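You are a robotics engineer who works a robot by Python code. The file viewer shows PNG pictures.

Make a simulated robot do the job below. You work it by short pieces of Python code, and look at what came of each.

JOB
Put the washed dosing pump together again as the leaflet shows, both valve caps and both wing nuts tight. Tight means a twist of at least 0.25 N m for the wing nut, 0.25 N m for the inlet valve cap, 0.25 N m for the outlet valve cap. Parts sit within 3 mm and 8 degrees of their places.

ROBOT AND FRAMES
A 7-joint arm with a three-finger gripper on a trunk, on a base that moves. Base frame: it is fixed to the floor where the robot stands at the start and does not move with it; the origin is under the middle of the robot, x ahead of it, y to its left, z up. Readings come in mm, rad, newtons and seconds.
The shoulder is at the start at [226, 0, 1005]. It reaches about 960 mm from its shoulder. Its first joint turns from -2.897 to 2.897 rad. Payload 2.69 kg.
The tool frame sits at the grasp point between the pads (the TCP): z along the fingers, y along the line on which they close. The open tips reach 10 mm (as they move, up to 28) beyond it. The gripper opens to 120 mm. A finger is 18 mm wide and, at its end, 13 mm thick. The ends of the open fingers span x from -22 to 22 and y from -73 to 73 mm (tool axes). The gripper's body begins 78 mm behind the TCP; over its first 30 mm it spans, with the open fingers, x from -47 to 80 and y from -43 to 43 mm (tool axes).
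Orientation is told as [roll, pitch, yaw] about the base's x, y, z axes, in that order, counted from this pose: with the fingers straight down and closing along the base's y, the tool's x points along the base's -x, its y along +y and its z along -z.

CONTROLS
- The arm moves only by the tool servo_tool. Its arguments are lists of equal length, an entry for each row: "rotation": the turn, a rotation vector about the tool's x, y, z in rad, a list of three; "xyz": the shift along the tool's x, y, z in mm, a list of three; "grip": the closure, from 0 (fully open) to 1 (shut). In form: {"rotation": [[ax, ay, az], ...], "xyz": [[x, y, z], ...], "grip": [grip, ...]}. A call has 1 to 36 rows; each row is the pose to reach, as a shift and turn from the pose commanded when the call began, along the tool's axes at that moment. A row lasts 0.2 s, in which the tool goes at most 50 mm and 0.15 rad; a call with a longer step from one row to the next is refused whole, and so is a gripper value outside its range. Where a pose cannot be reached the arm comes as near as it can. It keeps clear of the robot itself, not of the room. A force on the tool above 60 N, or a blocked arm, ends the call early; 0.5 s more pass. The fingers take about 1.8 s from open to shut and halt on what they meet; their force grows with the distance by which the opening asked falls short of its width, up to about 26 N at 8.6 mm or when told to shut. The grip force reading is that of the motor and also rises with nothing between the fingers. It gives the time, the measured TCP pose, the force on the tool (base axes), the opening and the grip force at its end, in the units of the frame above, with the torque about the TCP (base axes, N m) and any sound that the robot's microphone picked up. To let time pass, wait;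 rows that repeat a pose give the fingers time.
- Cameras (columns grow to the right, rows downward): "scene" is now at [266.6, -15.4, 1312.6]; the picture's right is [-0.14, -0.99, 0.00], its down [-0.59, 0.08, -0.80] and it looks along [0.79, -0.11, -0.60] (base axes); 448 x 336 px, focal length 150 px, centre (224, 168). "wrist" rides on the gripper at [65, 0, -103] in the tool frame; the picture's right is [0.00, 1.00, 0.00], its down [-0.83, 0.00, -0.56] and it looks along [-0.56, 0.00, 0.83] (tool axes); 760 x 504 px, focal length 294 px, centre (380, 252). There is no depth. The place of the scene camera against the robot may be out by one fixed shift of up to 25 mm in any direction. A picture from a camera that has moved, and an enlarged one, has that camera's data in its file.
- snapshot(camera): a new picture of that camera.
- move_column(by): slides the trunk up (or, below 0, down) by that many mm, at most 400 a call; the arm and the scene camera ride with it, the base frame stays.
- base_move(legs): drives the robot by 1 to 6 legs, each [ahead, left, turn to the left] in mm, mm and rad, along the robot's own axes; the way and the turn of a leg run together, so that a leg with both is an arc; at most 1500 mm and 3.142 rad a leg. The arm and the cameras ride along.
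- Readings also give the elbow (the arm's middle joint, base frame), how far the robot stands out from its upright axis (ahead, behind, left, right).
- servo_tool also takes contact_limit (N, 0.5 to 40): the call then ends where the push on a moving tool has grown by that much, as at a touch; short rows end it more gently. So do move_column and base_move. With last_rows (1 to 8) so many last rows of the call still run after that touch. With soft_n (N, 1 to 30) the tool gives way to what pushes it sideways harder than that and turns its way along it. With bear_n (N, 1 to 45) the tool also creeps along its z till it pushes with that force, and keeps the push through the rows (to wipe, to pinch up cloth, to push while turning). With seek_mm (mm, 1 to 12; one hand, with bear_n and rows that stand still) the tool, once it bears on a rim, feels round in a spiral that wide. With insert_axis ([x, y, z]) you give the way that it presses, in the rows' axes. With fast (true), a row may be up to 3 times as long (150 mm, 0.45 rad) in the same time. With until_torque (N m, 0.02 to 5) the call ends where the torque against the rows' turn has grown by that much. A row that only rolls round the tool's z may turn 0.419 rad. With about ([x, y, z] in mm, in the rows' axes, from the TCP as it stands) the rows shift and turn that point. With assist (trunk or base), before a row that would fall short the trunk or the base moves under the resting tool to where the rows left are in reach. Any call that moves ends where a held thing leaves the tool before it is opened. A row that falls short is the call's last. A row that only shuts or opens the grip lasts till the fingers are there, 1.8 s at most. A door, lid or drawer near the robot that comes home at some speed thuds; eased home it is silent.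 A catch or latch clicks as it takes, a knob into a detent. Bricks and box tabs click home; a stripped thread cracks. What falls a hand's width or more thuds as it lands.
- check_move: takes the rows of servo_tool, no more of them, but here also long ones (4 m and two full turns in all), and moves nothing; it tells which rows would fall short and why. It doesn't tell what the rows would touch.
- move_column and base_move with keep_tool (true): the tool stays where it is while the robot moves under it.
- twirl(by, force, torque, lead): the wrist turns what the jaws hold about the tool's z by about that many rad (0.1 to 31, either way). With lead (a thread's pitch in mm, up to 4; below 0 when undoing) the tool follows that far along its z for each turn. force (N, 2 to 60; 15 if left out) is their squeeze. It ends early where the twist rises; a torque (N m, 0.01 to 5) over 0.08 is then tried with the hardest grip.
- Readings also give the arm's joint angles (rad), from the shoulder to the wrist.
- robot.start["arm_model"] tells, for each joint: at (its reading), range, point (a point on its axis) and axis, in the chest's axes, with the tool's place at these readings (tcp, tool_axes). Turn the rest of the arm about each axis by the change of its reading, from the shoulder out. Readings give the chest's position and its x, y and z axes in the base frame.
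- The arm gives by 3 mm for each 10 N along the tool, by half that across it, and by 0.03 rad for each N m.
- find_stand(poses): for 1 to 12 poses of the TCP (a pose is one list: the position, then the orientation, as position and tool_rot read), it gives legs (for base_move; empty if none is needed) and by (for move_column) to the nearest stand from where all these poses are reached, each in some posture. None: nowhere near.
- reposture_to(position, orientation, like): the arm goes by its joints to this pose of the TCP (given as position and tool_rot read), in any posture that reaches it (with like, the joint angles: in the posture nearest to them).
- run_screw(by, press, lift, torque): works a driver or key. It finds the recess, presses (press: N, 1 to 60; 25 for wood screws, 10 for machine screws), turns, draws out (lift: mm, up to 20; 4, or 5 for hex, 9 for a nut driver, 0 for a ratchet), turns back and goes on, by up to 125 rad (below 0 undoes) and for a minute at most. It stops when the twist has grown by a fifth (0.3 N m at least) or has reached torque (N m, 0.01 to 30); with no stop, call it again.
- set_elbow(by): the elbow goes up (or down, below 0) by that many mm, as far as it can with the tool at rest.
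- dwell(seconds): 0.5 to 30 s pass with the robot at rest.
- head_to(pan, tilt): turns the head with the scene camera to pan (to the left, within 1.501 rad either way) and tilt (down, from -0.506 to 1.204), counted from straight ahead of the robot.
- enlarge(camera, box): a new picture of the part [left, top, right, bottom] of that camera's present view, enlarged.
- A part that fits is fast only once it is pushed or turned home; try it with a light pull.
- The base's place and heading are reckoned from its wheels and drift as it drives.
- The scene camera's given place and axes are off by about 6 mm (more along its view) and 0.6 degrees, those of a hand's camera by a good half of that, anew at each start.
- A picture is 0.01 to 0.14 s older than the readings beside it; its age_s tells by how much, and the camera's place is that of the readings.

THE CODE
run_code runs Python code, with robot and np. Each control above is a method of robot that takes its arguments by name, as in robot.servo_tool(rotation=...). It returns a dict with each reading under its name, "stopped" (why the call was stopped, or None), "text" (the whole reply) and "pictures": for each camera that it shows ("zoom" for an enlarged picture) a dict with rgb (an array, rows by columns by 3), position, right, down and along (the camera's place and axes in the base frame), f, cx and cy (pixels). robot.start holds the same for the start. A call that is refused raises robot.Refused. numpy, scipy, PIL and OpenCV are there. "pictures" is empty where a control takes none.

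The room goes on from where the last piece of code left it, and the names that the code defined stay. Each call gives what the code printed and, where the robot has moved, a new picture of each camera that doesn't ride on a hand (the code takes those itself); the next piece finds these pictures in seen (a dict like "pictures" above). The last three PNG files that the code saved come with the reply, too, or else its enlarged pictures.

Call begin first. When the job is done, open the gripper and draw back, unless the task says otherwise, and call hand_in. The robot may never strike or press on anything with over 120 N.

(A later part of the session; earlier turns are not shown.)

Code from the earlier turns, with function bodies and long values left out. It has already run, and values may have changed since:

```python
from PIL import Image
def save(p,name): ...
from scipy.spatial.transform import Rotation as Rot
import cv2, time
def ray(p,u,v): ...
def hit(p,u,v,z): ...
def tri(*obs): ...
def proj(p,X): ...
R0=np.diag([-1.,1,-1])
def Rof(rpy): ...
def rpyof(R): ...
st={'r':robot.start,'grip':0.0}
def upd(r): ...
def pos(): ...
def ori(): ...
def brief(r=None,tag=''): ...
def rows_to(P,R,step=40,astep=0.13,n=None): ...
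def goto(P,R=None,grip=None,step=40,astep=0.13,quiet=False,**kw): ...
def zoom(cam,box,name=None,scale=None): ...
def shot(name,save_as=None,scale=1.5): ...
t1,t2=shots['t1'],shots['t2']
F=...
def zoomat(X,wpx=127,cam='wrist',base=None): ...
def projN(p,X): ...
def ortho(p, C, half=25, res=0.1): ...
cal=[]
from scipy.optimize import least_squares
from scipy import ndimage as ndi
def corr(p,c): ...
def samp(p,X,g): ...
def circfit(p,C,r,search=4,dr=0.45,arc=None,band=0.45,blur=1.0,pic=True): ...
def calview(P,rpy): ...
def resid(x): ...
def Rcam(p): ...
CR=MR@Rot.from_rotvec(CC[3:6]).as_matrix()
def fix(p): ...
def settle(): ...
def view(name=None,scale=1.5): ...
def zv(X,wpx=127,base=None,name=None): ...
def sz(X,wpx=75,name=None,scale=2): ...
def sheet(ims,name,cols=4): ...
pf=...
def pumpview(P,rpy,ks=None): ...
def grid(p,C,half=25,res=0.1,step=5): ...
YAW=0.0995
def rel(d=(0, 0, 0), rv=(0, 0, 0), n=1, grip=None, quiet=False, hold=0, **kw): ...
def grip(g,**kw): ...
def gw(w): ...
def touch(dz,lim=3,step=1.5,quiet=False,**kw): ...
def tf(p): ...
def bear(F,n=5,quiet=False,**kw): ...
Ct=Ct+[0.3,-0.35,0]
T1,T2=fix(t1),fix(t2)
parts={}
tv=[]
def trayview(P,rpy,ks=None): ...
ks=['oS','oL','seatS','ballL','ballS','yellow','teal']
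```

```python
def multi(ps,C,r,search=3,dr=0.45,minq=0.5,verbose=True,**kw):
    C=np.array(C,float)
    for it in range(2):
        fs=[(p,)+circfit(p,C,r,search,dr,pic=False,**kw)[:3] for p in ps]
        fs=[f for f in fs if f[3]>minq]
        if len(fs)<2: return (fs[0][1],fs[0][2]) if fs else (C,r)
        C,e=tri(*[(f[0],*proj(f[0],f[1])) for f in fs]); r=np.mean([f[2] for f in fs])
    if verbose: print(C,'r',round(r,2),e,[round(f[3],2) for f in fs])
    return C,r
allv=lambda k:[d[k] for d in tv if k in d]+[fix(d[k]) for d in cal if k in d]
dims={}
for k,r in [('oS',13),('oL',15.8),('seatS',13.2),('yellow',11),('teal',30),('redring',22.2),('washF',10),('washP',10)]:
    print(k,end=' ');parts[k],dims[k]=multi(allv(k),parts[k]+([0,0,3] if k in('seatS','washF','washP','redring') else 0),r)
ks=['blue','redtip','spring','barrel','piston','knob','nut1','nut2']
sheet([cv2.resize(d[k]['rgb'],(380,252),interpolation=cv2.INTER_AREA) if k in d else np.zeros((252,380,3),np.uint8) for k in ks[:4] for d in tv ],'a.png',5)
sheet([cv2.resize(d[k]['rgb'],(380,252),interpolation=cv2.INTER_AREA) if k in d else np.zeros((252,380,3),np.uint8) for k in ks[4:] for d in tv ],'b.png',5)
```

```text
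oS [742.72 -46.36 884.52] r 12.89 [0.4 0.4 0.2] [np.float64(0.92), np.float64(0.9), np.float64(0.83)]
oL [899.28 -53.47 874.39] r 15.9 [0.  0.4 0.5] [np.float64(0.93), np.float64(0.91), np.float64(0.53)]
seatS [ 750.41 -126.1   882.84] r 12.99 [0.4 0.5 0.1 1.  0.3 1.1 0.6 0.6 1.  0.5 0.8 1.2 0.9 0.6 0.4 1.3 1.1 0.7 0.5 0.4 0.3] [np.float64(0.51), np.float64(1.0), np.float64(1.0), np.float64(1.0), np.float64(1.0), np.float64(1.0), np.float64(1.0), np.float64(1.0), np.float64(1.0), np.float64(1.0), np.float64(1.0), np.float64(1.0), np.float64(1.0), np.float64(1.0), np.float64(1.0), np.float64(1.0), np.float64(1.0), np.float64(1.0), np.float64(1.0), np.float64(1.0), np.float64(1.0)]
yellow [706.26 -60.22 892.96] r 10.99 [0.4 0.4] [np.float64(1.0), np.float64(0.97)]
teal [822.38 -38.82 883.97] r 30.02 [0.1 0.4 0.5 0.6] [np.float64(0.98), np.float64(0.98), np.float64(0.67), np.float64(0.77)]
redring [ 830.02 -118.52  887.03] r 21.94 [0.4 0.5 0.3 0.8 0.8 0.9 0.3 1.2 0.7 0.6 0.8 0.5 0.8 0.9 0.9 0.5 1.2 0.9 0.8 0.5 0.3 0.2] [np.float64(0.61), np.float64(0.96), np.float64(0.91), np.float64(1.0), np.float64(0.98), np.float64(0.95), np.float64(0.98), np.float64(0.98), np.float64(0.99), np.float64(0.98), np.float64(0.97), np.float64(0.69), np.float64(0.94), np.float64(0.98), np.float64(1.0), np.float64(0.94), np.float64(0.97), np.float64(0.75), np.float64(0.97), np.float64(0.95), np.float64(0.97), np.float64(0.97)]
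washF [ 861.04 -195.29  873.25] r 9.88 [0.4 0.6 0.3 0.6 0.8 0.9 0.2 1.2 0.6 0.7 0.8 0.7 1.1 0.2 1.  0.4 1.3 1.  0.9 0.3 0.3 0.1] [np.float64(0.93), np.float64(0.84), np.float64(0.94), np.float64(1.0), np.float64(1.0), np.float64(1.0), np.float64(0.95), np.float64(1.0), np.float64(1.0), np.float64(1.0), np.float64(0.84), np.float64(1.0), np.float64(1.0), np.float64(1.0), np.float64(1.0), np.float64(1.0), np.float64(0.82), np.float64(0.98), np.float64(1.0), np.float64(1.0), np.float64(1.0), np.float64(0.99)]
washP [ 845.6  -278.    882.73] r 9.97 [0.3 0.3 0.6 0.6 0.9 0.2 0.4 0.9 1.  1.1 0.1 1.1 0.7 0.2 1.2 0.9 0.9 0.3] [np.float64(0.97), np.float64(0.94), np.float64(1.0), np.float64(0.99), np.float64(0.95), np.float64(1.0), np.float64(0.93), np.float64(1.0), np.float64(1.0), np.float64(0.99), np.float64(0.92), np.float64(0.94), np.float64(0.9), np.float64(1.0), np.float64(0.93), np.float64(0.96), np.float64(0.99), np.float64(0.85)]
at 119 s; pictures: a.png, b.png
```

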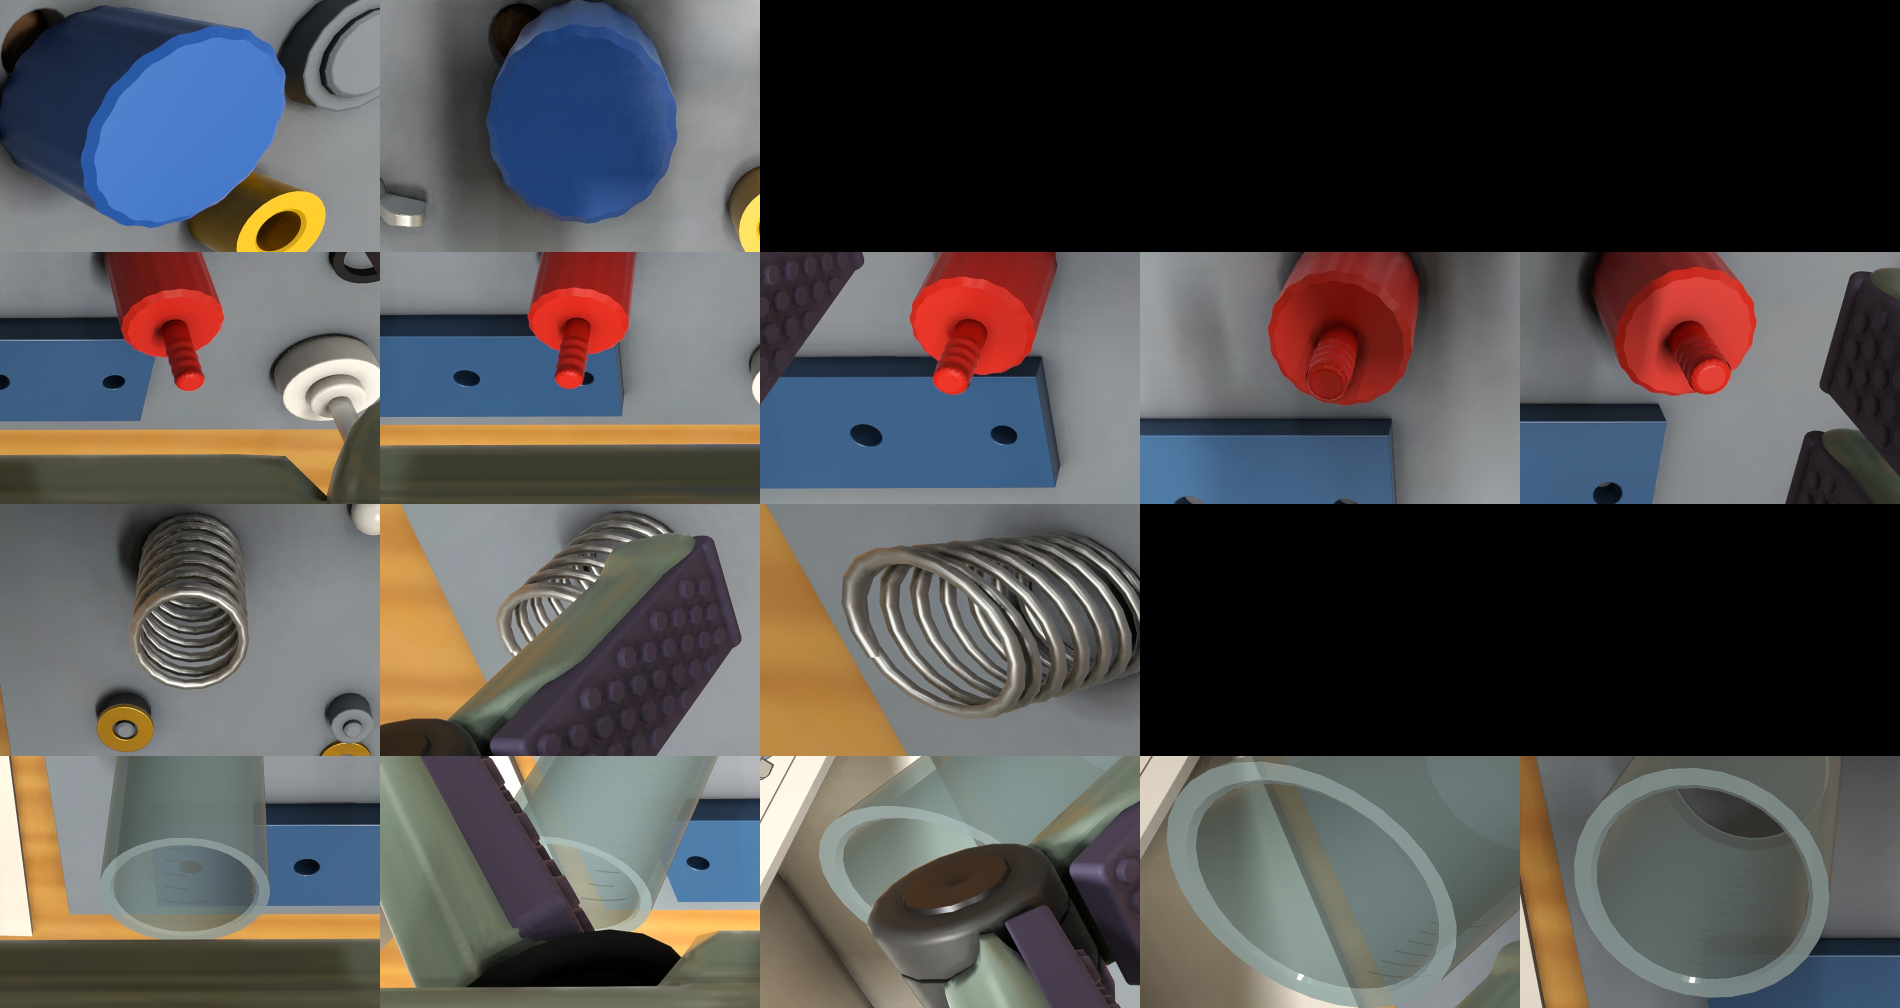

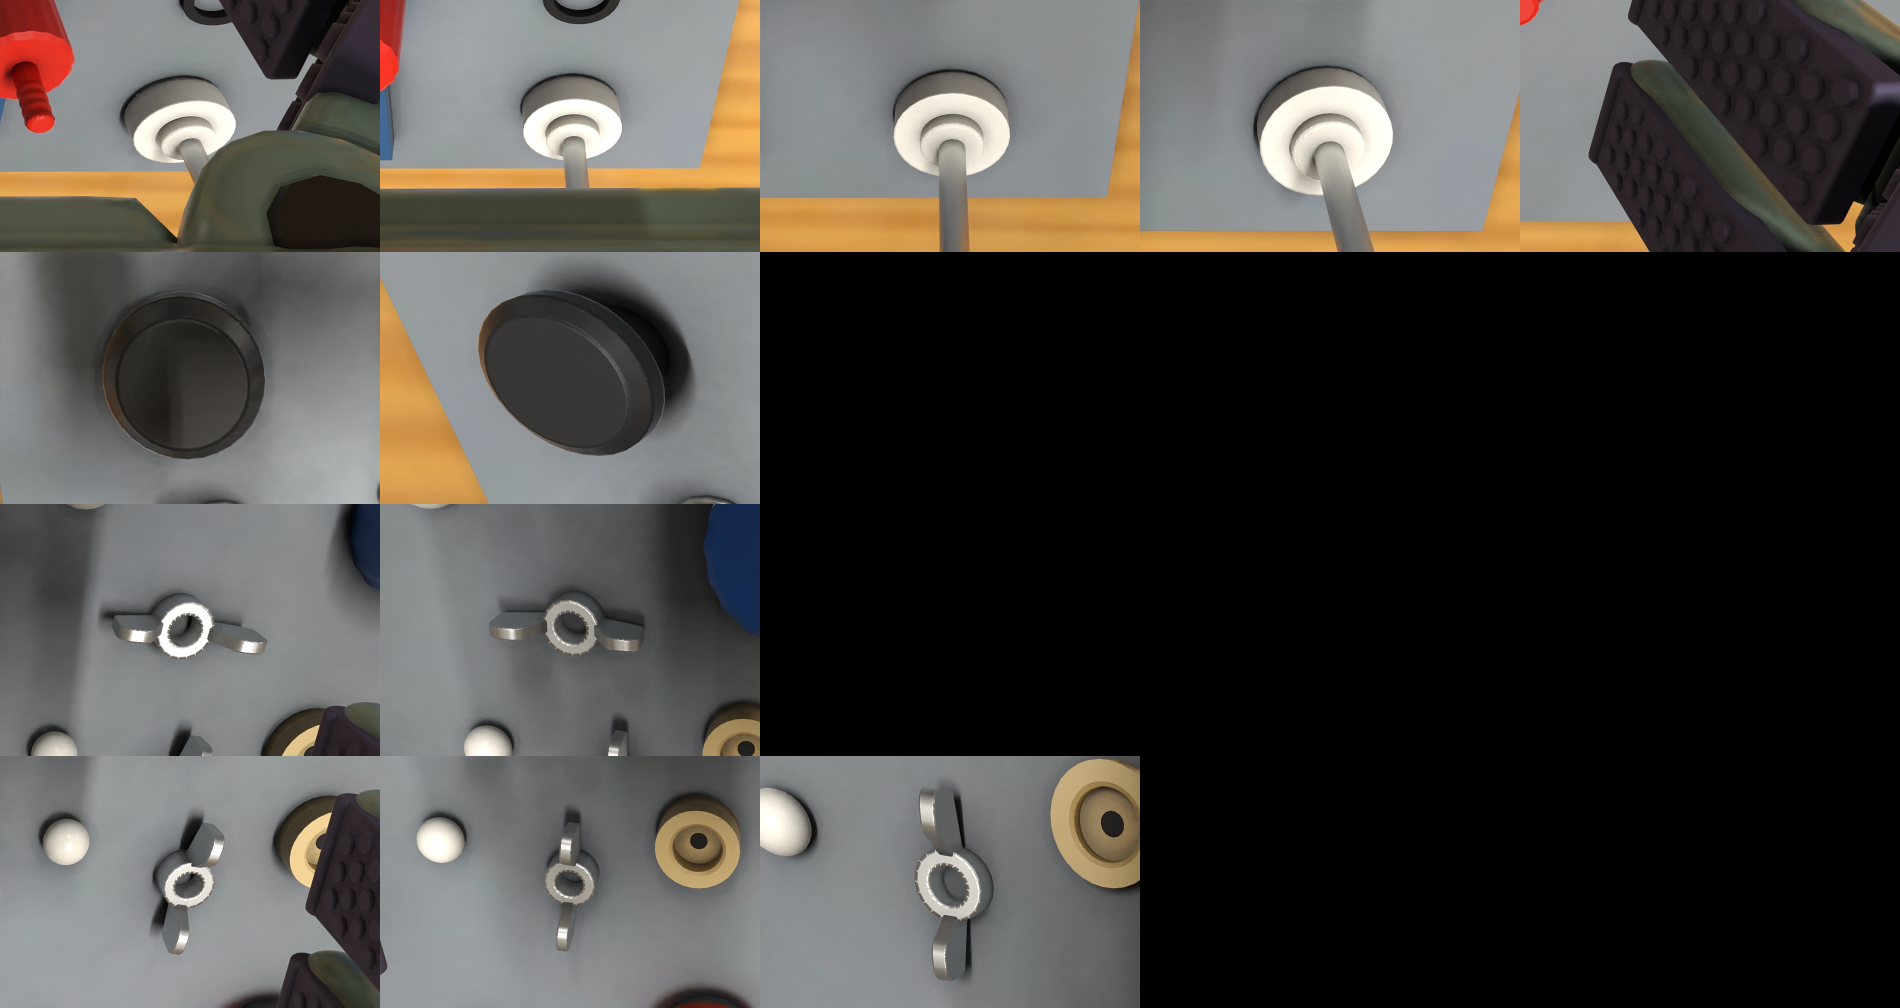

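```python
def fmt(a): return np.round(np.array(a,float),2).tolist()
def meas(C,r,search=3,dr=0.45,wpx=None,base=None,**kw):
    b=base or view()
    if wpx is None:
        dist=np.linalg.norm(np.array(C)-b['position']); wpx=max(127,(2*r+16)/dist*294*1.55)
    p=zv(C,wpx,base=b); X,rr,q,im=circfit(p,C,r,search,dr,**kw)
    return X,rr,q,im,p
last={}
def align(C,r,H=(0,0,28),tol=0.2,nmax=4,minq=0.35,z=None,Rgoal=None,name='a.png',search=3,**kw):
    # bring the tool-fixed point H over the circle C
    C=np.array(C,float);ims=[]
    for it in range(nmax+1):
        settle()
        X,rr,q,im,p=meas(C,r,search=search,**kw); ims.append(im)
        Hw=p['TP']+p['TR']@np.array(H,float); d=X-Hw
        print('  al',fmt(X),'r',round(rr,2),'q',round(q,2),'d',fmt(d),'tilt',np.round(rpyof(p['TR']),4).tolist())
        last.update(X=X,p=p,d=d.copy(),q=q)
        if q<minq: print('  poor fit');break
        C=X; d[2]=0
        if np.linalg.norm(d)<tol or it==nmax: break
        rel(d,quiet=True)
    if name: sheet(ims[-1:]+[cv2.resize(p['rgb'],(603,400),interpolation=cv2.INTER_AREA)],name)
    return X
def over(C,ztcp,yaw=None,zs=1040,w=None,back=0):
    yaw=YAW if yaw is None else yaw
    if w is not None: st['grip']=gw(w)
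    p=pos()
    if p[2]<zs-3: goto([p[0],p[1],zs],quiet=True)
    goto([C[0],C[1],zs],[0,0,yaw],quiet=True)
    return goto([C[0],C[1],ztcp],[0,0,yaw],quiet=True)
over(parts['oS'],935,w=38,zs=1010)
X=align(parts['oS'],12.9)
rel([0,0,-18],n=2,quiet=True)
X=align(X,12.9);brief()
```

```text
al [742.95, -46.47, 884.52] r 13.07 q 1.0 d [1.41, 0.39, -24.21] tilt [-0.0016, -0.0016, 0.1004]
  al [743.8, -46.67, 884.52] r 13.04 q 0.99 d [-0.38, 0.16, -23.96] tilt [-0.0005, -0.0025, 0.1009]
  al [743.35, -46.47, 884.52] r 13.04 q 0.99 d [-0.35, 0.2, -22.99] tilt [-0.001, -0.0022, 0.1006]
  al [743.2, -47.17, 884.52] r 13.1 q 0.99 d [1.04, -0.67, -23.67] tilt [-0.0015, -0.0026, 0.101]
  al [743.3, -46.77, 884.52] r 13.05 q 0.99 d [-0.3, 0.2, -23.12] tilt [-0.001, -0.0026, 0.1005]
  al [743.51, -46.11, 884.52] r 12.98 q 1.0 d [-0.97, 0.31, -4.83] tilt [-0.0017, -0.002, 0.1006]
  al [742.93, -47.04, 884.52] r 13.03 q 1.0 d [0.27, 0.47, -5.35] tilt [-0.0012, -0.0023, 0.101]
  al [743.17, -46.85, 884.52] r 13.09 q 1.0 d [0.62, -0.54, -5.87] tilt [-0.0014, -0.0026, 0.1006]
  al [743.58, -46.64, 884.52] r 13.02 q 1.0 d [-0.84, 0.32, -5.17] tilt [-0.0019, -0.0019, 0.1011]
  al [742.83, -46.51, 884.52] r 13.1 q 1.0 d [0.63, 0.48, -6.09] tilt [-0.0017, -0.0022, 0.1009]
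 t 131.4 pos [741.9 -46.6 918.8] rot [-0.002, -0.003, 0.1] F [0.7, -0.2, -0.2] T [0.04, 0.02, -0.03] w 38.2 gf 0.1 
    mean force: [-0.02, 0.01, -0.08]
at 131 s; pictures: scene, a.png
```

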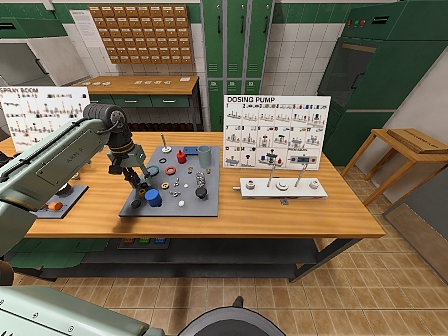

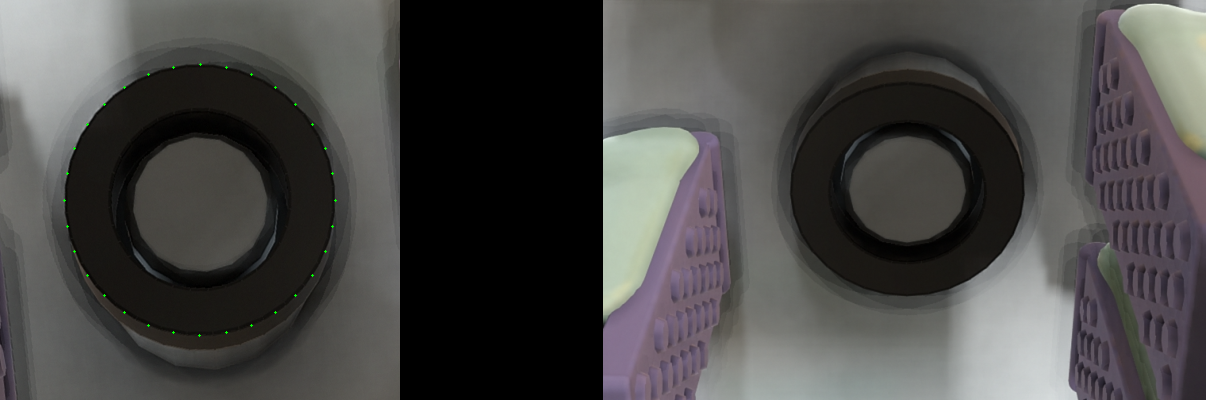

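```python
def intool(X,rr,r,p):
    # centre in the tool frame, depth from the known radius
    Xs=p['position']+(X-p['position'])*r/rr
    return p['TR'].T@(Xs-p['TP'])
C=last['X']
def m1(tag):
    X,rr,q,im,p=meas(C,13.0,search=2,pic=False)
    print(tag,fmt(intool(X,rr,13.03,p)),fmt(pos()),np.round(st['r']['joint angles'],3).tolist())
m1('start')
def raw(xyz,n=1,hold=0,**kw):
    fr=[(i+1)/n for i in range(n)]+[1]*hold
    return upd(robot.servo_tool(rotation=[[0,0,0]]*len(fr),xyz=[(np.array(xyz)*a).tolist() for a in fr],grip=[st['grip']]*len(fr),**kw))
for i in range(2): raw([0,0,0]);m1('zero')
for i in range(5): raw([0.2,0,0]);m1('+x.2')
for i in range(5): raw([-0.2,0,0],hold=3);m1('-x.2 hold')
for i in range(3): raw([0,0,-2]);m1('up2')
for i in range(3): raw([0,0,2],n=4);m1('down2')
```

```text
start [-0.28, 0.42, 33.31] [741.9, -46.6, 918.8] [-1.47, 1.733, 1.419, 1.644, -1.745, -1.707, -0.202]
zero [-0.26, 0.4, 33.29] [741.9, -46.6, 918.8] [-1.47, 1.733, 1.419, 1.644, -1.745, -1.707, -0.202]
zero [-0.25, 0.39, 33.29] [741.9, -46.6, 918.8] [-1.47, 1.733, 1.419, 1.644, -1.745, -1.707, -0.202]
+x.2 [-0.25, 0.41, 33.29] [741.9, -46.6, 918.8] [-1.47, 1.733, 1.419, 1.644, -1.745, -1.707, -0.202]
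+x.2 [-0.26, 0.4, 33.31] [741.9, -46.6, 918.8] [-1.47, 1.733, 1.419, 1.644, -1.745, -1.707, -0.202]
+x.2 [-0.26, 0.4, 33.3] [741.9, -46.6, 918.8] [-1.47, 1.733, 1.419, 1.644, -1.745, -1.707, -0.202]
+x.2 [-0.27, 0.41, 33.31] [741.9, -46.6, 918.8] [-1.47, 1.733, 1.419, 1.644, -1.745, -1.707, -0.202]
+x.2 [-1.34, 0.42, 33.36] [741.4, -46.8, 917.0] [-1.473, 1.733, 1.419, 1.648, -1.745, -1.707, -0.204]
-x.2 hold [-1.27, 0.38, 33.34] [741.5, -46.8, 917.0] [-1.473, 1.731, 1.419, 1.648, -1.745, -1.707, -0.204]
-x.2 hold [-0.67, -0.29, 33.55] [742.5, -45.6, 919.1] [-1.471, 1.731, 1.419, 1.644, -1.745, -1.707, -0.202]
-x.2 hold [-0.64, -0.3, 33.54] [742.5, -45.6, 919.1] [-1.471, 1.731, 1.419, 1.644, -1.745, -1.707, -0.202]
-x.2 hold [-0.65, -0.3, 33.54] [742.5, -45.6, 919.1] [-1.471, 1.731, 1.419, 1.644, -1.745, -1.707, -0.202]
-x.2 hold [-0.64, -0.29, 33.53] [742.5, -45.6, 919.1] [-1.471, 1.731, 1.419, 1.644, -1.745, -1.707, -0.202]
up2 [-0.64, -0.28, 35.58] [742.7, -45.9, 919.8] [-1.47, 1.735, 1.415, 1.642, -1.747, -1.71, -0.201]
up2 [-0.57, -0.24, 37.58] [741.3, -47.7, 921.9] [-1.47, 1.737, 1.412, 1.639, -1.749, -1.714, -0.201]
up2 [-0.53, -0.18, 39.66] [742.0, -46.5, 924.1] [-1.468, 1.738, 1.408, 1.637, -1.752, -1.717, -0.201]
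down2 [-0.42, -0.31, 37.58] [742.4, -45.6, 922.3] [-1.468, 1.735, 1.412, 1.639, -1.749, -1.716, -0.201]
down2 [-0.37, -0.37, 35.43] [742.5, -46.5, 920.2] [-1.47, 1.731, 1.414, 1.641, -1.745, -1.712, -0.201]
down2 [-0.39, -0.33, 33.39] [742.3, -47.0, 918.0] [-1.47, 1.73, 1.415, 1.642, -1.742, -1.71, -0.202]
at 143 s; pictures: scene, 462_zoom.png, 465_zoom.png, 468_zoom.png
```

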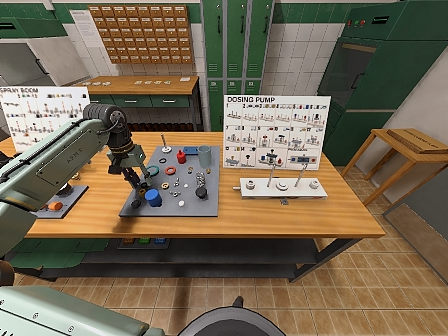

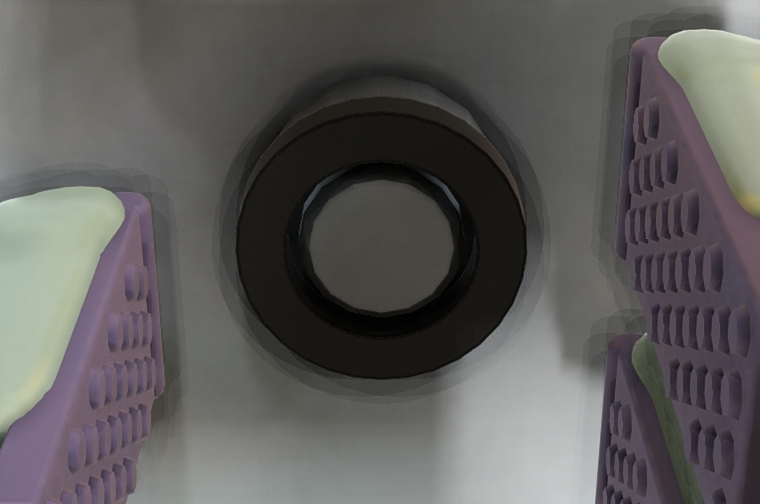

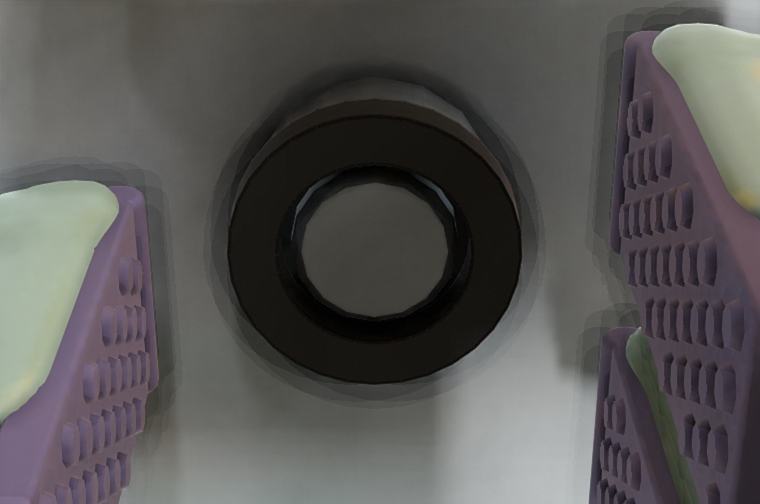

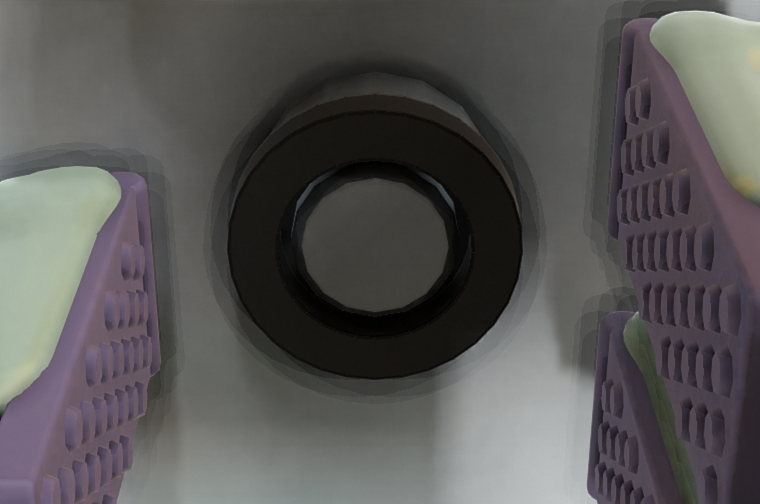

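```python
def hf(p):
    q=dict(p);q['position']=R0@Ct;q['right'],q['down'],q['along']=(R0@CR).T;return q
HCAM=R0@Ct
def toh(X,p=None):
    P,R=(p['TP'],p['TR']) if p else (pos(),ori())
    return R0@R.T@(np.array(X,float)-P)
def tow(H,p=None):
    P,R=(p['TP'],p['TR']) if p else (pos(),ori())
    return P+R@R0@np.array(H,float)
BASEW=hf({'f':294.4,'cx':380.,'cy':252.,'rgb':np.zeros((504,760,3),np.uint8)})
def hz(H,r=12,wpx=None):
    if wpx is None: wpx=max(127,(2*r+12)/np.linalg.norm(np.array(H)-HCAM)*294*1.55)
    return hf(fix(zoomat(np.array(H,float),wpx,base=BASEW)))
def hmeas(H,r,known=True,search=3,dr=0.45,p=None,**kw):
    p=p or hz(H,r)
    X,rr,q,im=circfit(p,H,r,search,dr,**kw)
    if known and dr>0: X=HCAM+(X-HCAM)*r/rr
    last.update(p=p,im=im,q=q,rr=rr,X=X)
    return X,rr,q
def hmove(d,n=None,lift=2.5,quiet=True,hold=1,step=12,**kw):
    d=np.array(d,float)
    if np.linalg.norm(d)<2 and lift: rows=[d+[0,0,lift],d]
    else:
        n=n or int(max(1,np.ceil(np.linalg.norm(d)/step)));rows=[d*(i+1)/n for i in range(n)]
    rows+= [d]*hold
    r=upd(robot.servo_tool(rotation=[[0,0,0]]*len(rows),xyz=[(R0@a).tolist() for a in rows],grip=[st['grip']]*len(rows),**kw))
    if not quiet or r['stopped']: brief(r)
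    return r
def show(name='a.png',extra=()):
    sheet([last['im'],cv2.resize(last['p']['rgb'],(603,400),interpolation=cv2.INTER_AREA)]+list(extra),name) if 0 else Image.fromarray(np.hstack([last['im'],cv2.resize(last['p']['rgb'],(603,400),interpolation=cv2.INTER_AREA)]+[cv2.resize(e,(int(e.shape[1]*400/e.shape[0]),400),interpolation=cv2.INTER_AREA) for e in extra])).save(name)
def halign(H,r,goal=(0,0),tol=0.15,nmax=4,minq=0.35,name='a.png',**kw):
    H=np.array(H,float)
    for it in range(nmax+1):
        X,rr,q=hmeas(H,r,**kw); d=np.r_[X[:2]-goal[:2],0]
        print('  al',fmt(X),'r',round(rr,2),'q',round(q,2),'world',fmt(tow(X,last['p'])))
        if q<minq: print('  POOR FIT');show(name);raise RuntimeError('poor fit')
        if np.linalg.norm(d)<tol or it==nmax: break
        hmove(d);H=X-d
    if name: show(name)
    return X
H=halign([0,0,-33.4],13.03)
```

```text
al [0.42, -0.33, -33.44] r 13.03 q 1.0 world [743.03, -46.8, 883.91]
  al [0.45, 0.4, -33.51] r 13.02 q 1.0 world [743.45, -46.17, 884.64]
  al [-0.48, 0.19, -33.17] r 13.06 q 1.0 world [743.59, -46.22, 884.53]
  al [-0.41, 0.13, -33.79] r 12.97 q 1.0 world [743.0, -46.47, 884.47]
  al [0.48, -0.34, -34.28] r 12.98 q 1.0 world [743.56, -46.91, 884.36]
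at 146 s; pictures: scene, a.png
```

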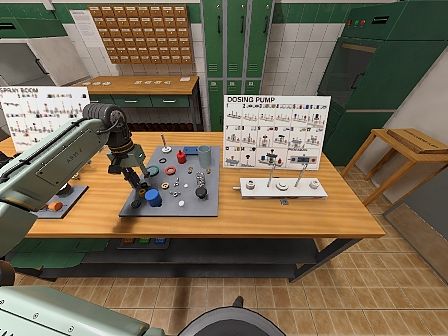

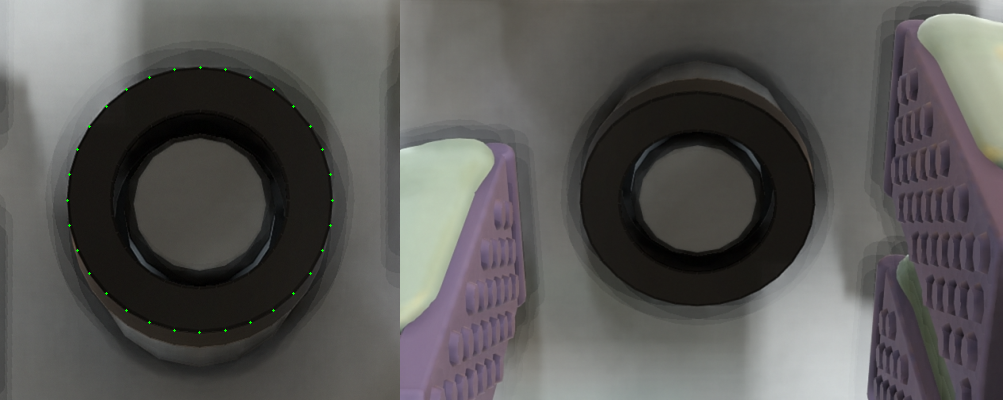

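```python
def happroach(H,r,goal,ns=3,gains=(1,0.6,0.45,0.35,0.3,0.3),minq=0.35,name='a.png',kws=None,**kw):
    # measure and step so that the circle centre ends at goal (hand frame)
    H=np.array(H,float);goal=np.array(goal,float);E=None
    for i in range(ns+1):
        X,rr,q=hmeas(H,r,**kw)
        print('  ap',fmt(X),'r',round(rr,2),'q',round(q,2),'world',fmt(tow(X,last['p'])))
        if q<minq: show(name or 'a.png');raise RuntimeError('poor fit')
        if i==ns: break
        E=X if E is None else E+(X-E)*gains[i]
        d=E-goal; d[2]/=(ns-i)
        hmove(d);E=E-d;H=E
    if name: show(name)
    last['E']=E
    return X
def squeeze(w,F=12,quiet=False):
    r=grip(gw(w-F/3.0),quiet=True,n=2)
    if not quiet: brief(r)
    return r
hmove([0.25,-0.15,-9.2],n=3,quiet=False)
X,rr,q=hmeas([0,0,-24.8],13.03);print(X,rr,q)
squeeze(25,12)
X,rr,q=hmeas([0,0,-24.8],13.03);print(X,rr,q)
hmove([0,0,15],n=3,quiet=False)
X,rr,q=hmeas([0,0,-24.8],13.03);print(X,rr,q);show()
```

```text
t 146.4 pos [743.6 -47.4 907.9] rot [-0.002, -0.001, 0.1] F [1.0, -0.7, -0.2] T [0.01, 0.02, 0.02] w 38.2 gf 0.0 
    joints allow a turn about the tool's z of: [3.142, -2.793]
[ -0.44   0.05 -23.79] 13.131000517611128 1.0
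 t 147.4 pos [743.5 -47.5 908. ] rot [-0.002, -0.001, 0.1] F [0.4, -0.5, -1.2] T [0.03, -0.02, 0.02] w 25.0 gf 6.9 
    mean force: [-0.24, -0.35, 0.05] | joints allow a turn about the tool's z of: [3.142, -2.793]
[ -1.3    0.24 -20.18] 13.50374112160285 0.53125
 t 148.5 pos [743.2 -46.1 923.4] rot [-0.002, -0.003, 0.1] F [0.3, 0.2, -0.1] T [0.02, 0.0, 0.01] w 25.0 gf 7.2 
    joints allow a turn about the tool's z of: [3.142, -2.793]
[ -2.39   1.22 -19.41] 13.586593126542176 0.53125
at 149 s; pictures: scene, a.png
```

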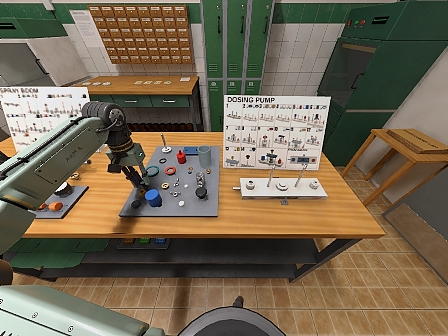

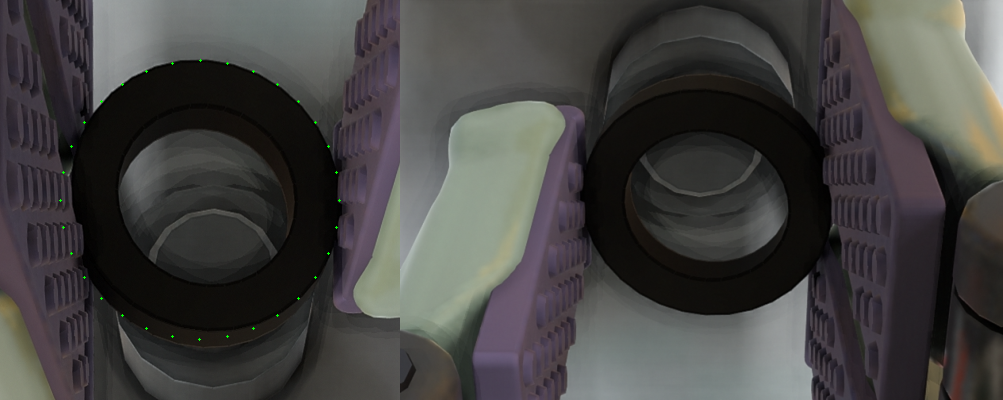

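```python
p=last['p']
print(hmeas([0,0,-23.8],13.03,dr=0,arc=[-65,65],p=p,search=2))
print(hmeas([0,0,-23.8],8.6,known=False,p=p,search=2))
im1=last['im']
over(pf['out'],985,zs=1045)
settle()
H=toh(pf['out'],view());print(H)
p=hz(H,20)
print(hmeas(H,8.0,known=False,p=p));im2=last['im']
print(hmeas(H,5.0,known=False,p=p))
show(extra=[im1,im2]);brief()
```

```text
(array([  0.41,   1.28, -23.8 ]), 13.03, np.float64(0.9069767441860465))
(array([ -0.05,   0.35, -23.8 ]), np.float64(8.292606353528939), np.float64(0.65625))
[ -0.07   0.86 -75.95]
(array([ -0.67,   0.1 , -75.95]), np.float64(7.991580727986574), np.float64(0.8645833333333334))
(array([ -0.68,   0.14, -75.95]), np.float64(4.867429078034617), np.float64(0.7604166666666666))
 t 155.0 pos [ 799.1 -688.4  985. ] rot [-0.006, 0.002, 0.092] F [0.2, 0.5, 0.4] T [0.02, 0.02, 0.02] w 25.0 gf 6.8 
    mean force: [0.23, -0.38, 0.34]
at 155 s; pictures: scene, a.png
```

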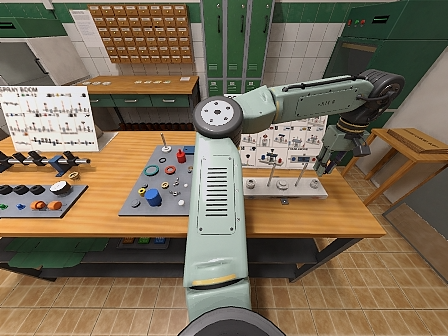

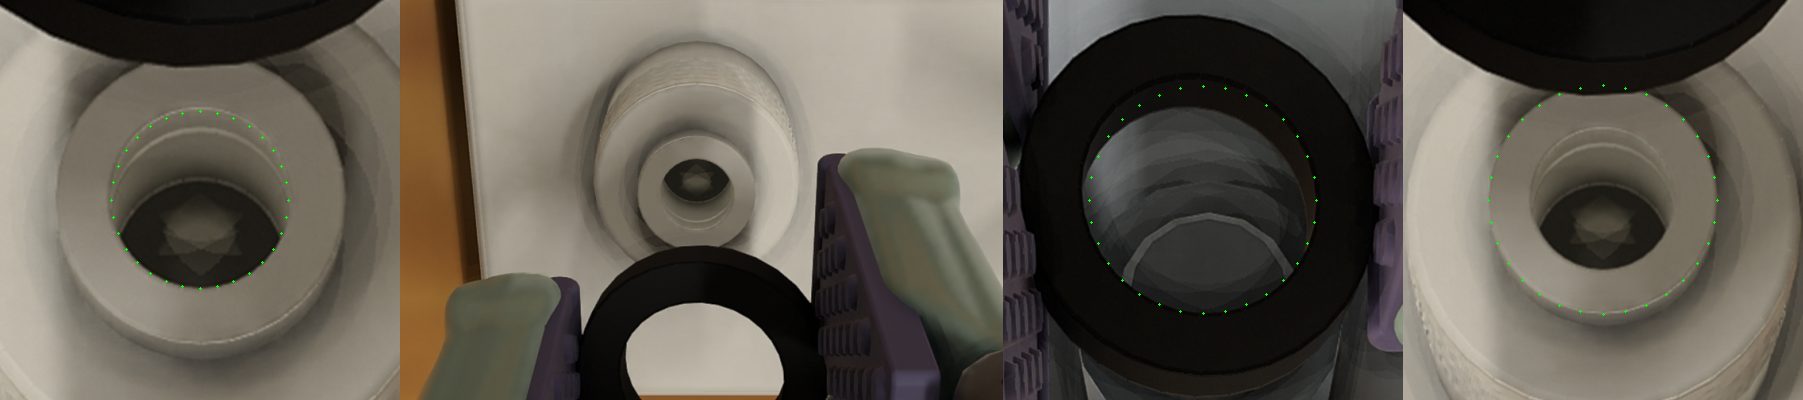

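```python
def arcs(arc):
    if arc is None: return np.linspace(0,2*np.pi,96,endpoint=False)
    return np.radians(np.concatenate([np.linspace(a,b,int(max(6,(b-a)/3))) for a,b in np.reshape(arc,(-1,2))]))
def jfit(p,C,spec,freez=False,freer=(),bands=(1.2,0.5,0.3),blur=1.0,tilt=False):
    # spec: (r,dz,arc) circles on one upright axis through C
    g=cv2.GaussianBlur(p['rgb'].astype(np.float32),(0,0),blur);C=np.array(C,float);rs=[s[0] for s in spec];tl=np.zeros(2)
    for band in bands:
        D=[];tot=0
        for k,(r,dz,arc) in enumerate(spec):
            th=arcs(arc);U=np.stack([np.cos(th),np.sin(th),0*th],1);t=np.arange(-band,band+1e-6,0.025)
            X=C+[tl[0]*dz,tl[1]*dz,dz]+U[:,None,:]*(rs[k]+t)[None,:,None]
            a,ok=samp(p,X+U[:,None,:]*0.08,g);b,_=samp(p,X-U[:,None,:]*0.08,g)
            v=ndi.gaussian_filter1d(np.linalg.norm(a-b,axis=2)*ok,1.5,axis=1);j=np.argmax(v,1);m=(j>0)&(j<len(t)-1)&(v.max(1)>1.2)
            D.append(X[np.arange(len(th)),j][m]-p['position']);tot+=len(th)
        def res(q,split=False):
            o=[]
            for k,(r,dz,arc) in enumerate(spec):
                z=(q[2] if freez else C[2])+dz;P=p['position']+D[k]*((z-p['position'][2])/D[k][:,2:3])
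                tx,ty=(q[3],q[4]) if tilt else (0,0)
                o.append(np.hypot(P[:,0]-q[0]-tx*dz,P[:,1]-q[1]-ty*dz)-(q[5+k] if k in freer else r))
            return o if split else np.concatenate(o)
        f=least_squares(res,np.r_[C,tl,rs],loss='cauchy',f_scale=0.1)
        C=f.x[:3].copy();rs=list(f.x[5:]);tl=f.x[3:5]
    im=p['rgb'].copy()
    for k,(r,dz,arc) in enumerate(spec):
        th=arcs(arc)[::2];uv=projN(p,C+[tl[0]*dz,tl[1]*dz,dz]+rs[k]*np.stack([np.cos(th),np.sin(th),0*th],1))
        for u,v in uv: cv2.circle(im,(int(u),int(v)),1,(0,255,0),-1)
    q=np.sum(np.abs(f.fun)<0.15)/tot
    last.update(jim=im,jq=q,rs=rs,tl=tl,jres=[round(float(np.median(o)),2) if len(o) else None for o in res(f.x,True)])
    return C,np.round(rs,2),round(float(q),2),last['jres']
p=hz([0,0,-24],13)
print(jfit(p,[0,0.7,-23.8],[(13.03,0,[-60,60]),(13.03,-4,[120,240]),(8.6,-0.5,[105,255]),(8.6,-3.5,[-75,75])],freez=True,freer=(2,3)))
Image.fromarray(last['jim']).save('a.png')
```

```text
(array([  0.5 ,   1.32, -23.9 ]), array([13.03, 13.03,  8.82,  8.37]), 0.21, [-0.0, None, None, None])
at 155 s; pictures: a.png
```

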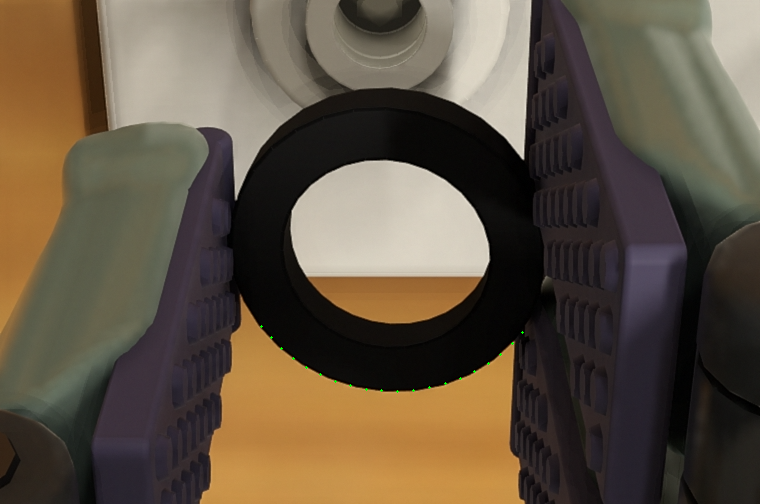

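```python
def jfit(p,C,spec,freez=False,freer=(),bands=(1.2,0.6,0.3),blur=1.0,tilt=False,tl0=(0,0)):
    g=cv2.GaussianBlur(p['rgb'].astype(np.float32),(0,0),blur)
    q0=np.r_[np.array(C,float),tl0,[s[0] for s in spec]];q=q0.copy()
    free=[0,1]+([2] if freez else [])+([3,4] if tilt else [])+[5+k for k in freer]
    def frame(q): return Rot.from_rotvec([q[3],q[4],0]).as_matrix()
    for band in bands:
        D=[];tot=0;Rm=frame(q)
        for k,(r,dz,arc) in enumerate(spec):
            th=arcs(arc);U=np.stack([np.cos(th),np.sin(th),0*th],1)@Rm.T;t=np.arange(-band,band+1e-6,0.025)
            X=q[:3]+Rm[:,2]*dz+U[:,None,:]*(q[5+k]+t)[None,:,None]
            a,ok=samp(p,X+U[:,None,:]*0.08,g);b,_=samp(p,X-U[:,None,:]*0.08,g)
            v=ndi.gaussian_filter1d(np.linalg.norm(a-b,axis=2)*ok,1.5,axis=1);j=np.argmax(v,1);m=(j>0)&(j<len(t)-1)&(v.max(1)>1.2)
            D.append(X[np.arange(len(th)),j][m]-p['position']);tot+=len(th)
        def res(x,split=False):
            qq=q.copy();qq[free]=x;Rm=frame(qq);o=[]
            for k,(r,dz,arc) in enumerate(spec):
                c=qq[:3]+Rm[:,2]*dz;P=p['position']+D[k]*(((c-p['position'])@Rm[:,2])/(D[k]@Rm[:,2]))[:,None]
                o.append(np.linalg.norm(P-c,axis=1)-qq[5+k])
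            return o if split else np.r_[np.concatenate(o),(x-q0[free])*0.002]
        f=least_squares(res,q[free],loss='cauchy',f_scale=0.1);q[free]=f.x
    im=p['rgb'].copy();Rm=frame(q)
    for k,(r,dz,arc) in enumerate(spec):
        th=arcs(arc)[::2];uv=projN(p,q[:3]+Rm[:,2]*dz+q[5+k]*np.stack([np.cos(th),np.sin(th),0*th],1)@Rm.T)
        for u,v in uv: cv2.circle(im,(int(u),int(v)),1,(0,255,0),-1)
    o=res(f.x,True);ql=np.sum(np.abs(np.concatenate(o))<0.15)/tot
    last.update(jim=im,jq=ql,rs=q[5:],tl=q[3:5],JC=q[:3].copy())
    print('  fit',fmt(q[:3]),'tilt deg',fmt(np.degrees(q[3:5])),'r',fmt(q[5:]),'q',round(float(ql),2),[round(float(np.median(a)),2) if len(a) else None for a in o])
    return q[:3].copy()
jfit(p,[0,0.7,-23.8],[(13.03,0,[-60,60]),(13.03,-4,[120,240]),(8.6,0,[105,255]),(8.6,-4,[-75,75])],freez=True,freer=(2,3),tilt=True)
Image.fromarray(last['jim']).save('a.png')
z=sz(pos()+[0,0,-25],60,'b.png')
```

```text
fit [-0.11, 0.57, -22.93] tilt deg [6.84, 0.07] r [13.03, 13.03, 8.57, 8.58] q 0.98 [-0.0, 0.0, -0.0, -0.0]
at 155 s; pictures: a.png, b.png
```

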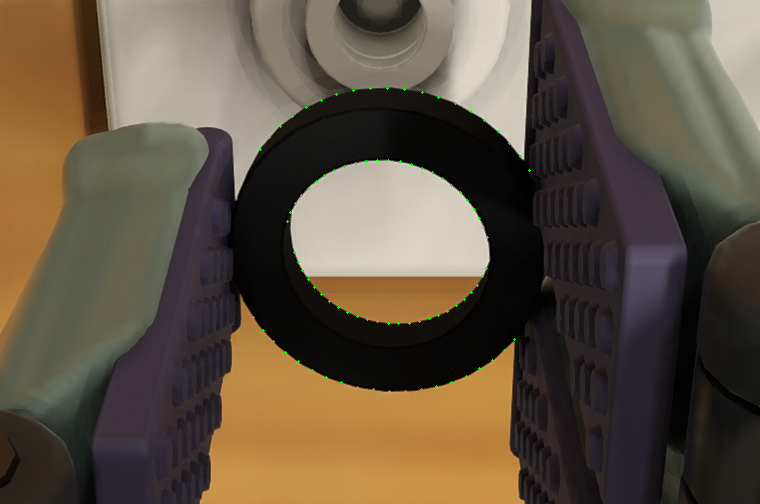

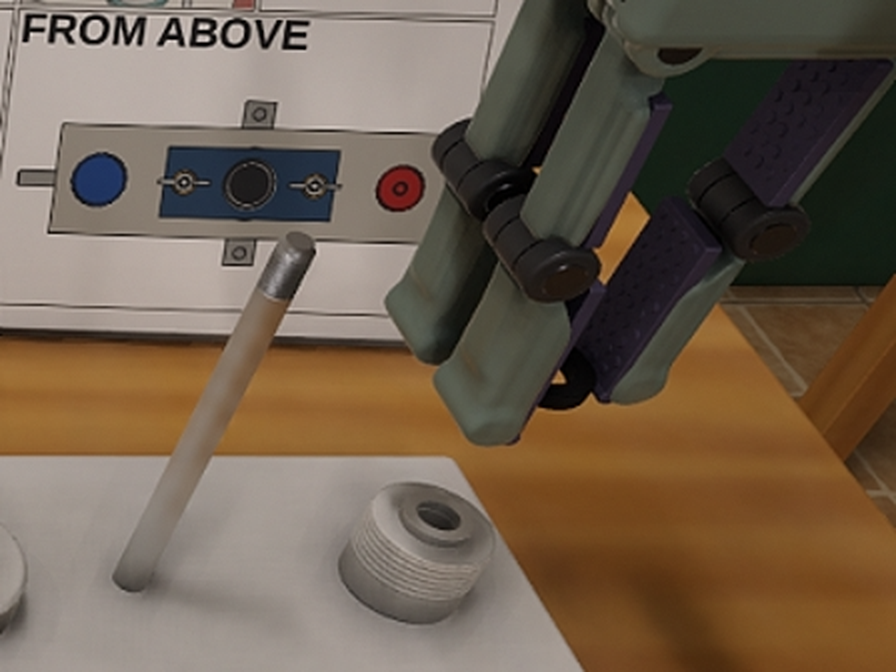

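```python
G=np.array([-0.11,0.85])
hmove([-0.67-G[0],0.1-G[1],-75.95+31.5],step=10,quiet=False)
p=hz([0,0,-30],13)
X=jfit(p,[G[0],G[1],-31.5],[(4.87,0,None)])
Image.fromarray(last['jim']).save('a.png')
```

```text
t 156.3 pos [ 799.1 -688.6  938.6] rot [-0.006, 0.002, 0.092] F [0.2, -0.5, -0.5] T [-0.01, -0.01, 0.01] w 25.0 gf 6.4 
    joints allow a turn about the tool's z of: [4.363, -1.571]
  fit [0.8, 0.41, -31.5] tilt deg [0.0, 0.0] r [4.87] q 0.51 [0.06]
at 156 s; pictures: scene, a.png
```

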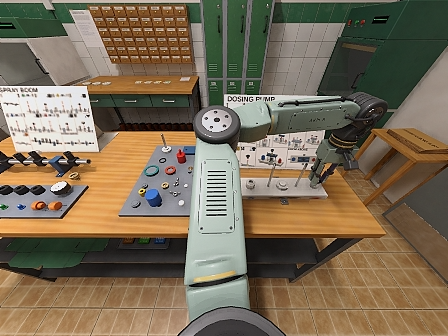

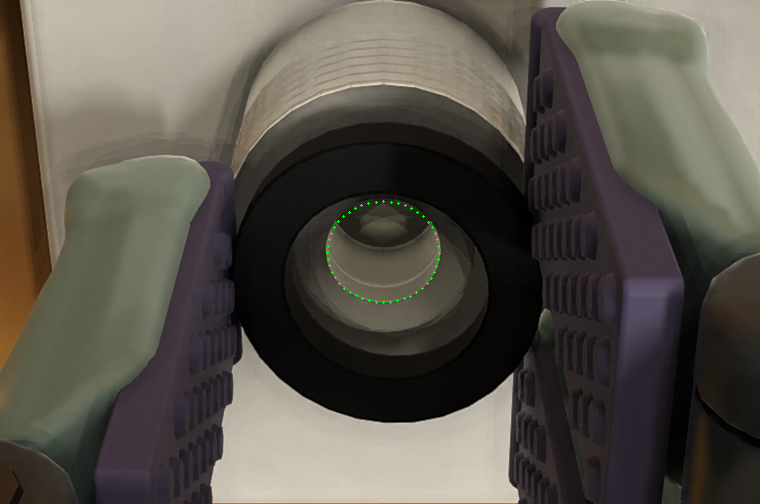

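```python
X=jfit(p,[0.4,0.41,-30.5],[(4.87,0,None)],freez=True)
d=np.r_[X[:2]-G,0];d[0]=np.clip(d[0],-0.6,0.6)
hmove(d)
p=hz([0,0,-30],13);X=jfit(p,[G[0],G[1],X[2]],[(4.87,0,None)],freez=True)
def htouch(dz,lim=3,step=1.0,dxy=(0,0),**kw):
    n=min(35,int(np.ceil(dz/step)))
    r=hmove([dxy[0],dxy[1],-dz],n=n,lift=0,hold=0,contact_limit=lim,**kw)
    if not r['stopped']: brief(r,'no touch')
    return r
_brief=brief
def brief(r=None,tag=''):
    r=r or st['r']
    s=r['stopped']
    if s: s=s.split('; the commanded')[0]
    print(tag,'t',r['time'],'pos',fmt(r['position']),'rot',r['tool_rot'],'F',r['wrist_force'],'T',r['wrist_torque'],'w',r['gripper_width'],'gf',r['gripper_force'],'STOP:'+s if s else '')
    keys=('time','position','tool_rot','wrist_force','wrist_torque','gripper_width','gripper_force','joint angles','elbow','trunk travel','robot x','stands out','chest','head pan','joints allow','stopped in')
    ex=[l for l in r['text'].split('\n') if not l.startswith(keys)]
    if ex: print('   ',' | '.join(ex))
htouch(9,2.5)
p=hz([0,0,-28],13);X=jfit(p,[G[0],G[1],-24.5],[(4.87,0,None)],freez=True)
Image.fromarray(last['jim']).save('a.png')
```

```text
fit [-1.46, 0.37, -27.26] tilt deg [0.0, 0.0] r [4.87] q 0.97 [-0.0]
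  fit [-0.56, 0.75, -27.21] tilt deg [0.0, 0.0] r [4.87] q 0.92 [0.0]
 t 159.0 pos [799.0, -690.2, 934.7] rot [-0.006, 0.0, 0.092] F [0.5, -0.5, 0.5] T [-0.02, 0.0, 0.0] w 25.0 gf 6.9 STOP:stopped in row 8: the force on the tool changed by as much as was asked
  fit [-0.83, 0.9, -22.5] tilt deg [0.0, 0.0] r [4.87] q 0.95 [-0.0]
at 159 s; pictures: scene, a.png
```

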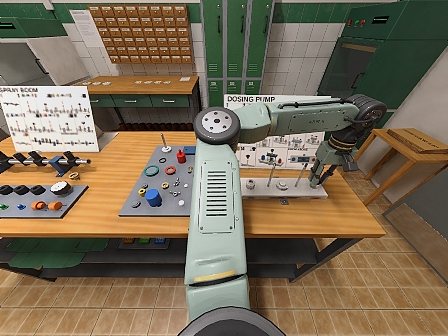

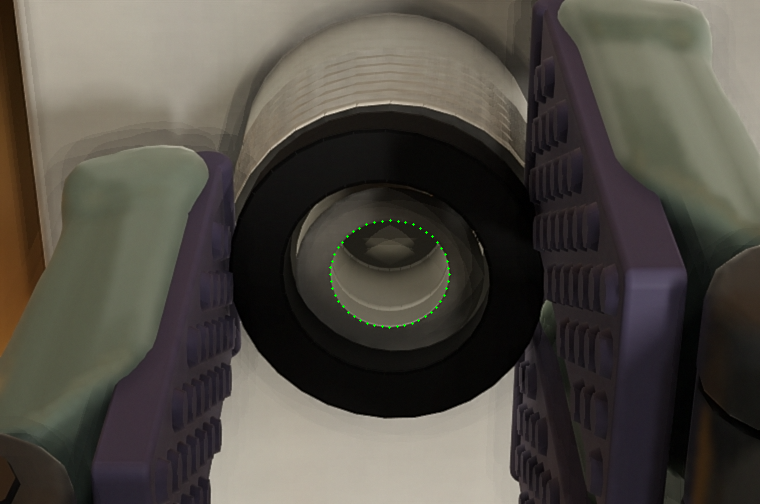

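```python
grip(gw(34),n=2)
hmove([0,0,25],n=4,quiet=False)
H=toh(pf['out'],view());p=hz(H,14)
X=jfit(p,H,[(13.03,0,[-60,60]),(13.03,-4,[120,240])],freez=True,tilt=True);print(tow(X,p))
X2=jfit(p,H,[(5,0,None)],freez=True);print(tow(X2,p))
Image.fromarray(last['jim']).save('a.png')
z=sz(pf['out'],40,'b.png')
```

```text
t 159.7 pos [799.0, -690.2, 934.7] rot [-0.006, 0.0, 0.092] F [0.3, 0.0, -0.7] T [0.02, -0.03, -0.02] w 33.8 gf 0.1 
    mean force: [-0.06, 0.1, 0.27]
 t 160.9 pos [799.2, -689.8, 959.0] rot [-0.006, 0.0, 0.092] F [0.3, -0.9, -0.3] T [-0.01, -0.02, -0.02] w 33.8 gf 0.1 
  fit [-0.19, 0.7, -49.09] tilt deg [-1.98, -6.75] r [13.03, 13.03] q 0.8 [-0.0, 0.03]
[ 799.57 -689.45  910.34]
  fit [1.27, 0.85, -51.42] tilt deg [0.0, 0.0] r [5.0] q 0.95 [-0.0]
[ 801.01 -689.18  908.01]
at 161 s; pictures: scene, a.png, b.png
```

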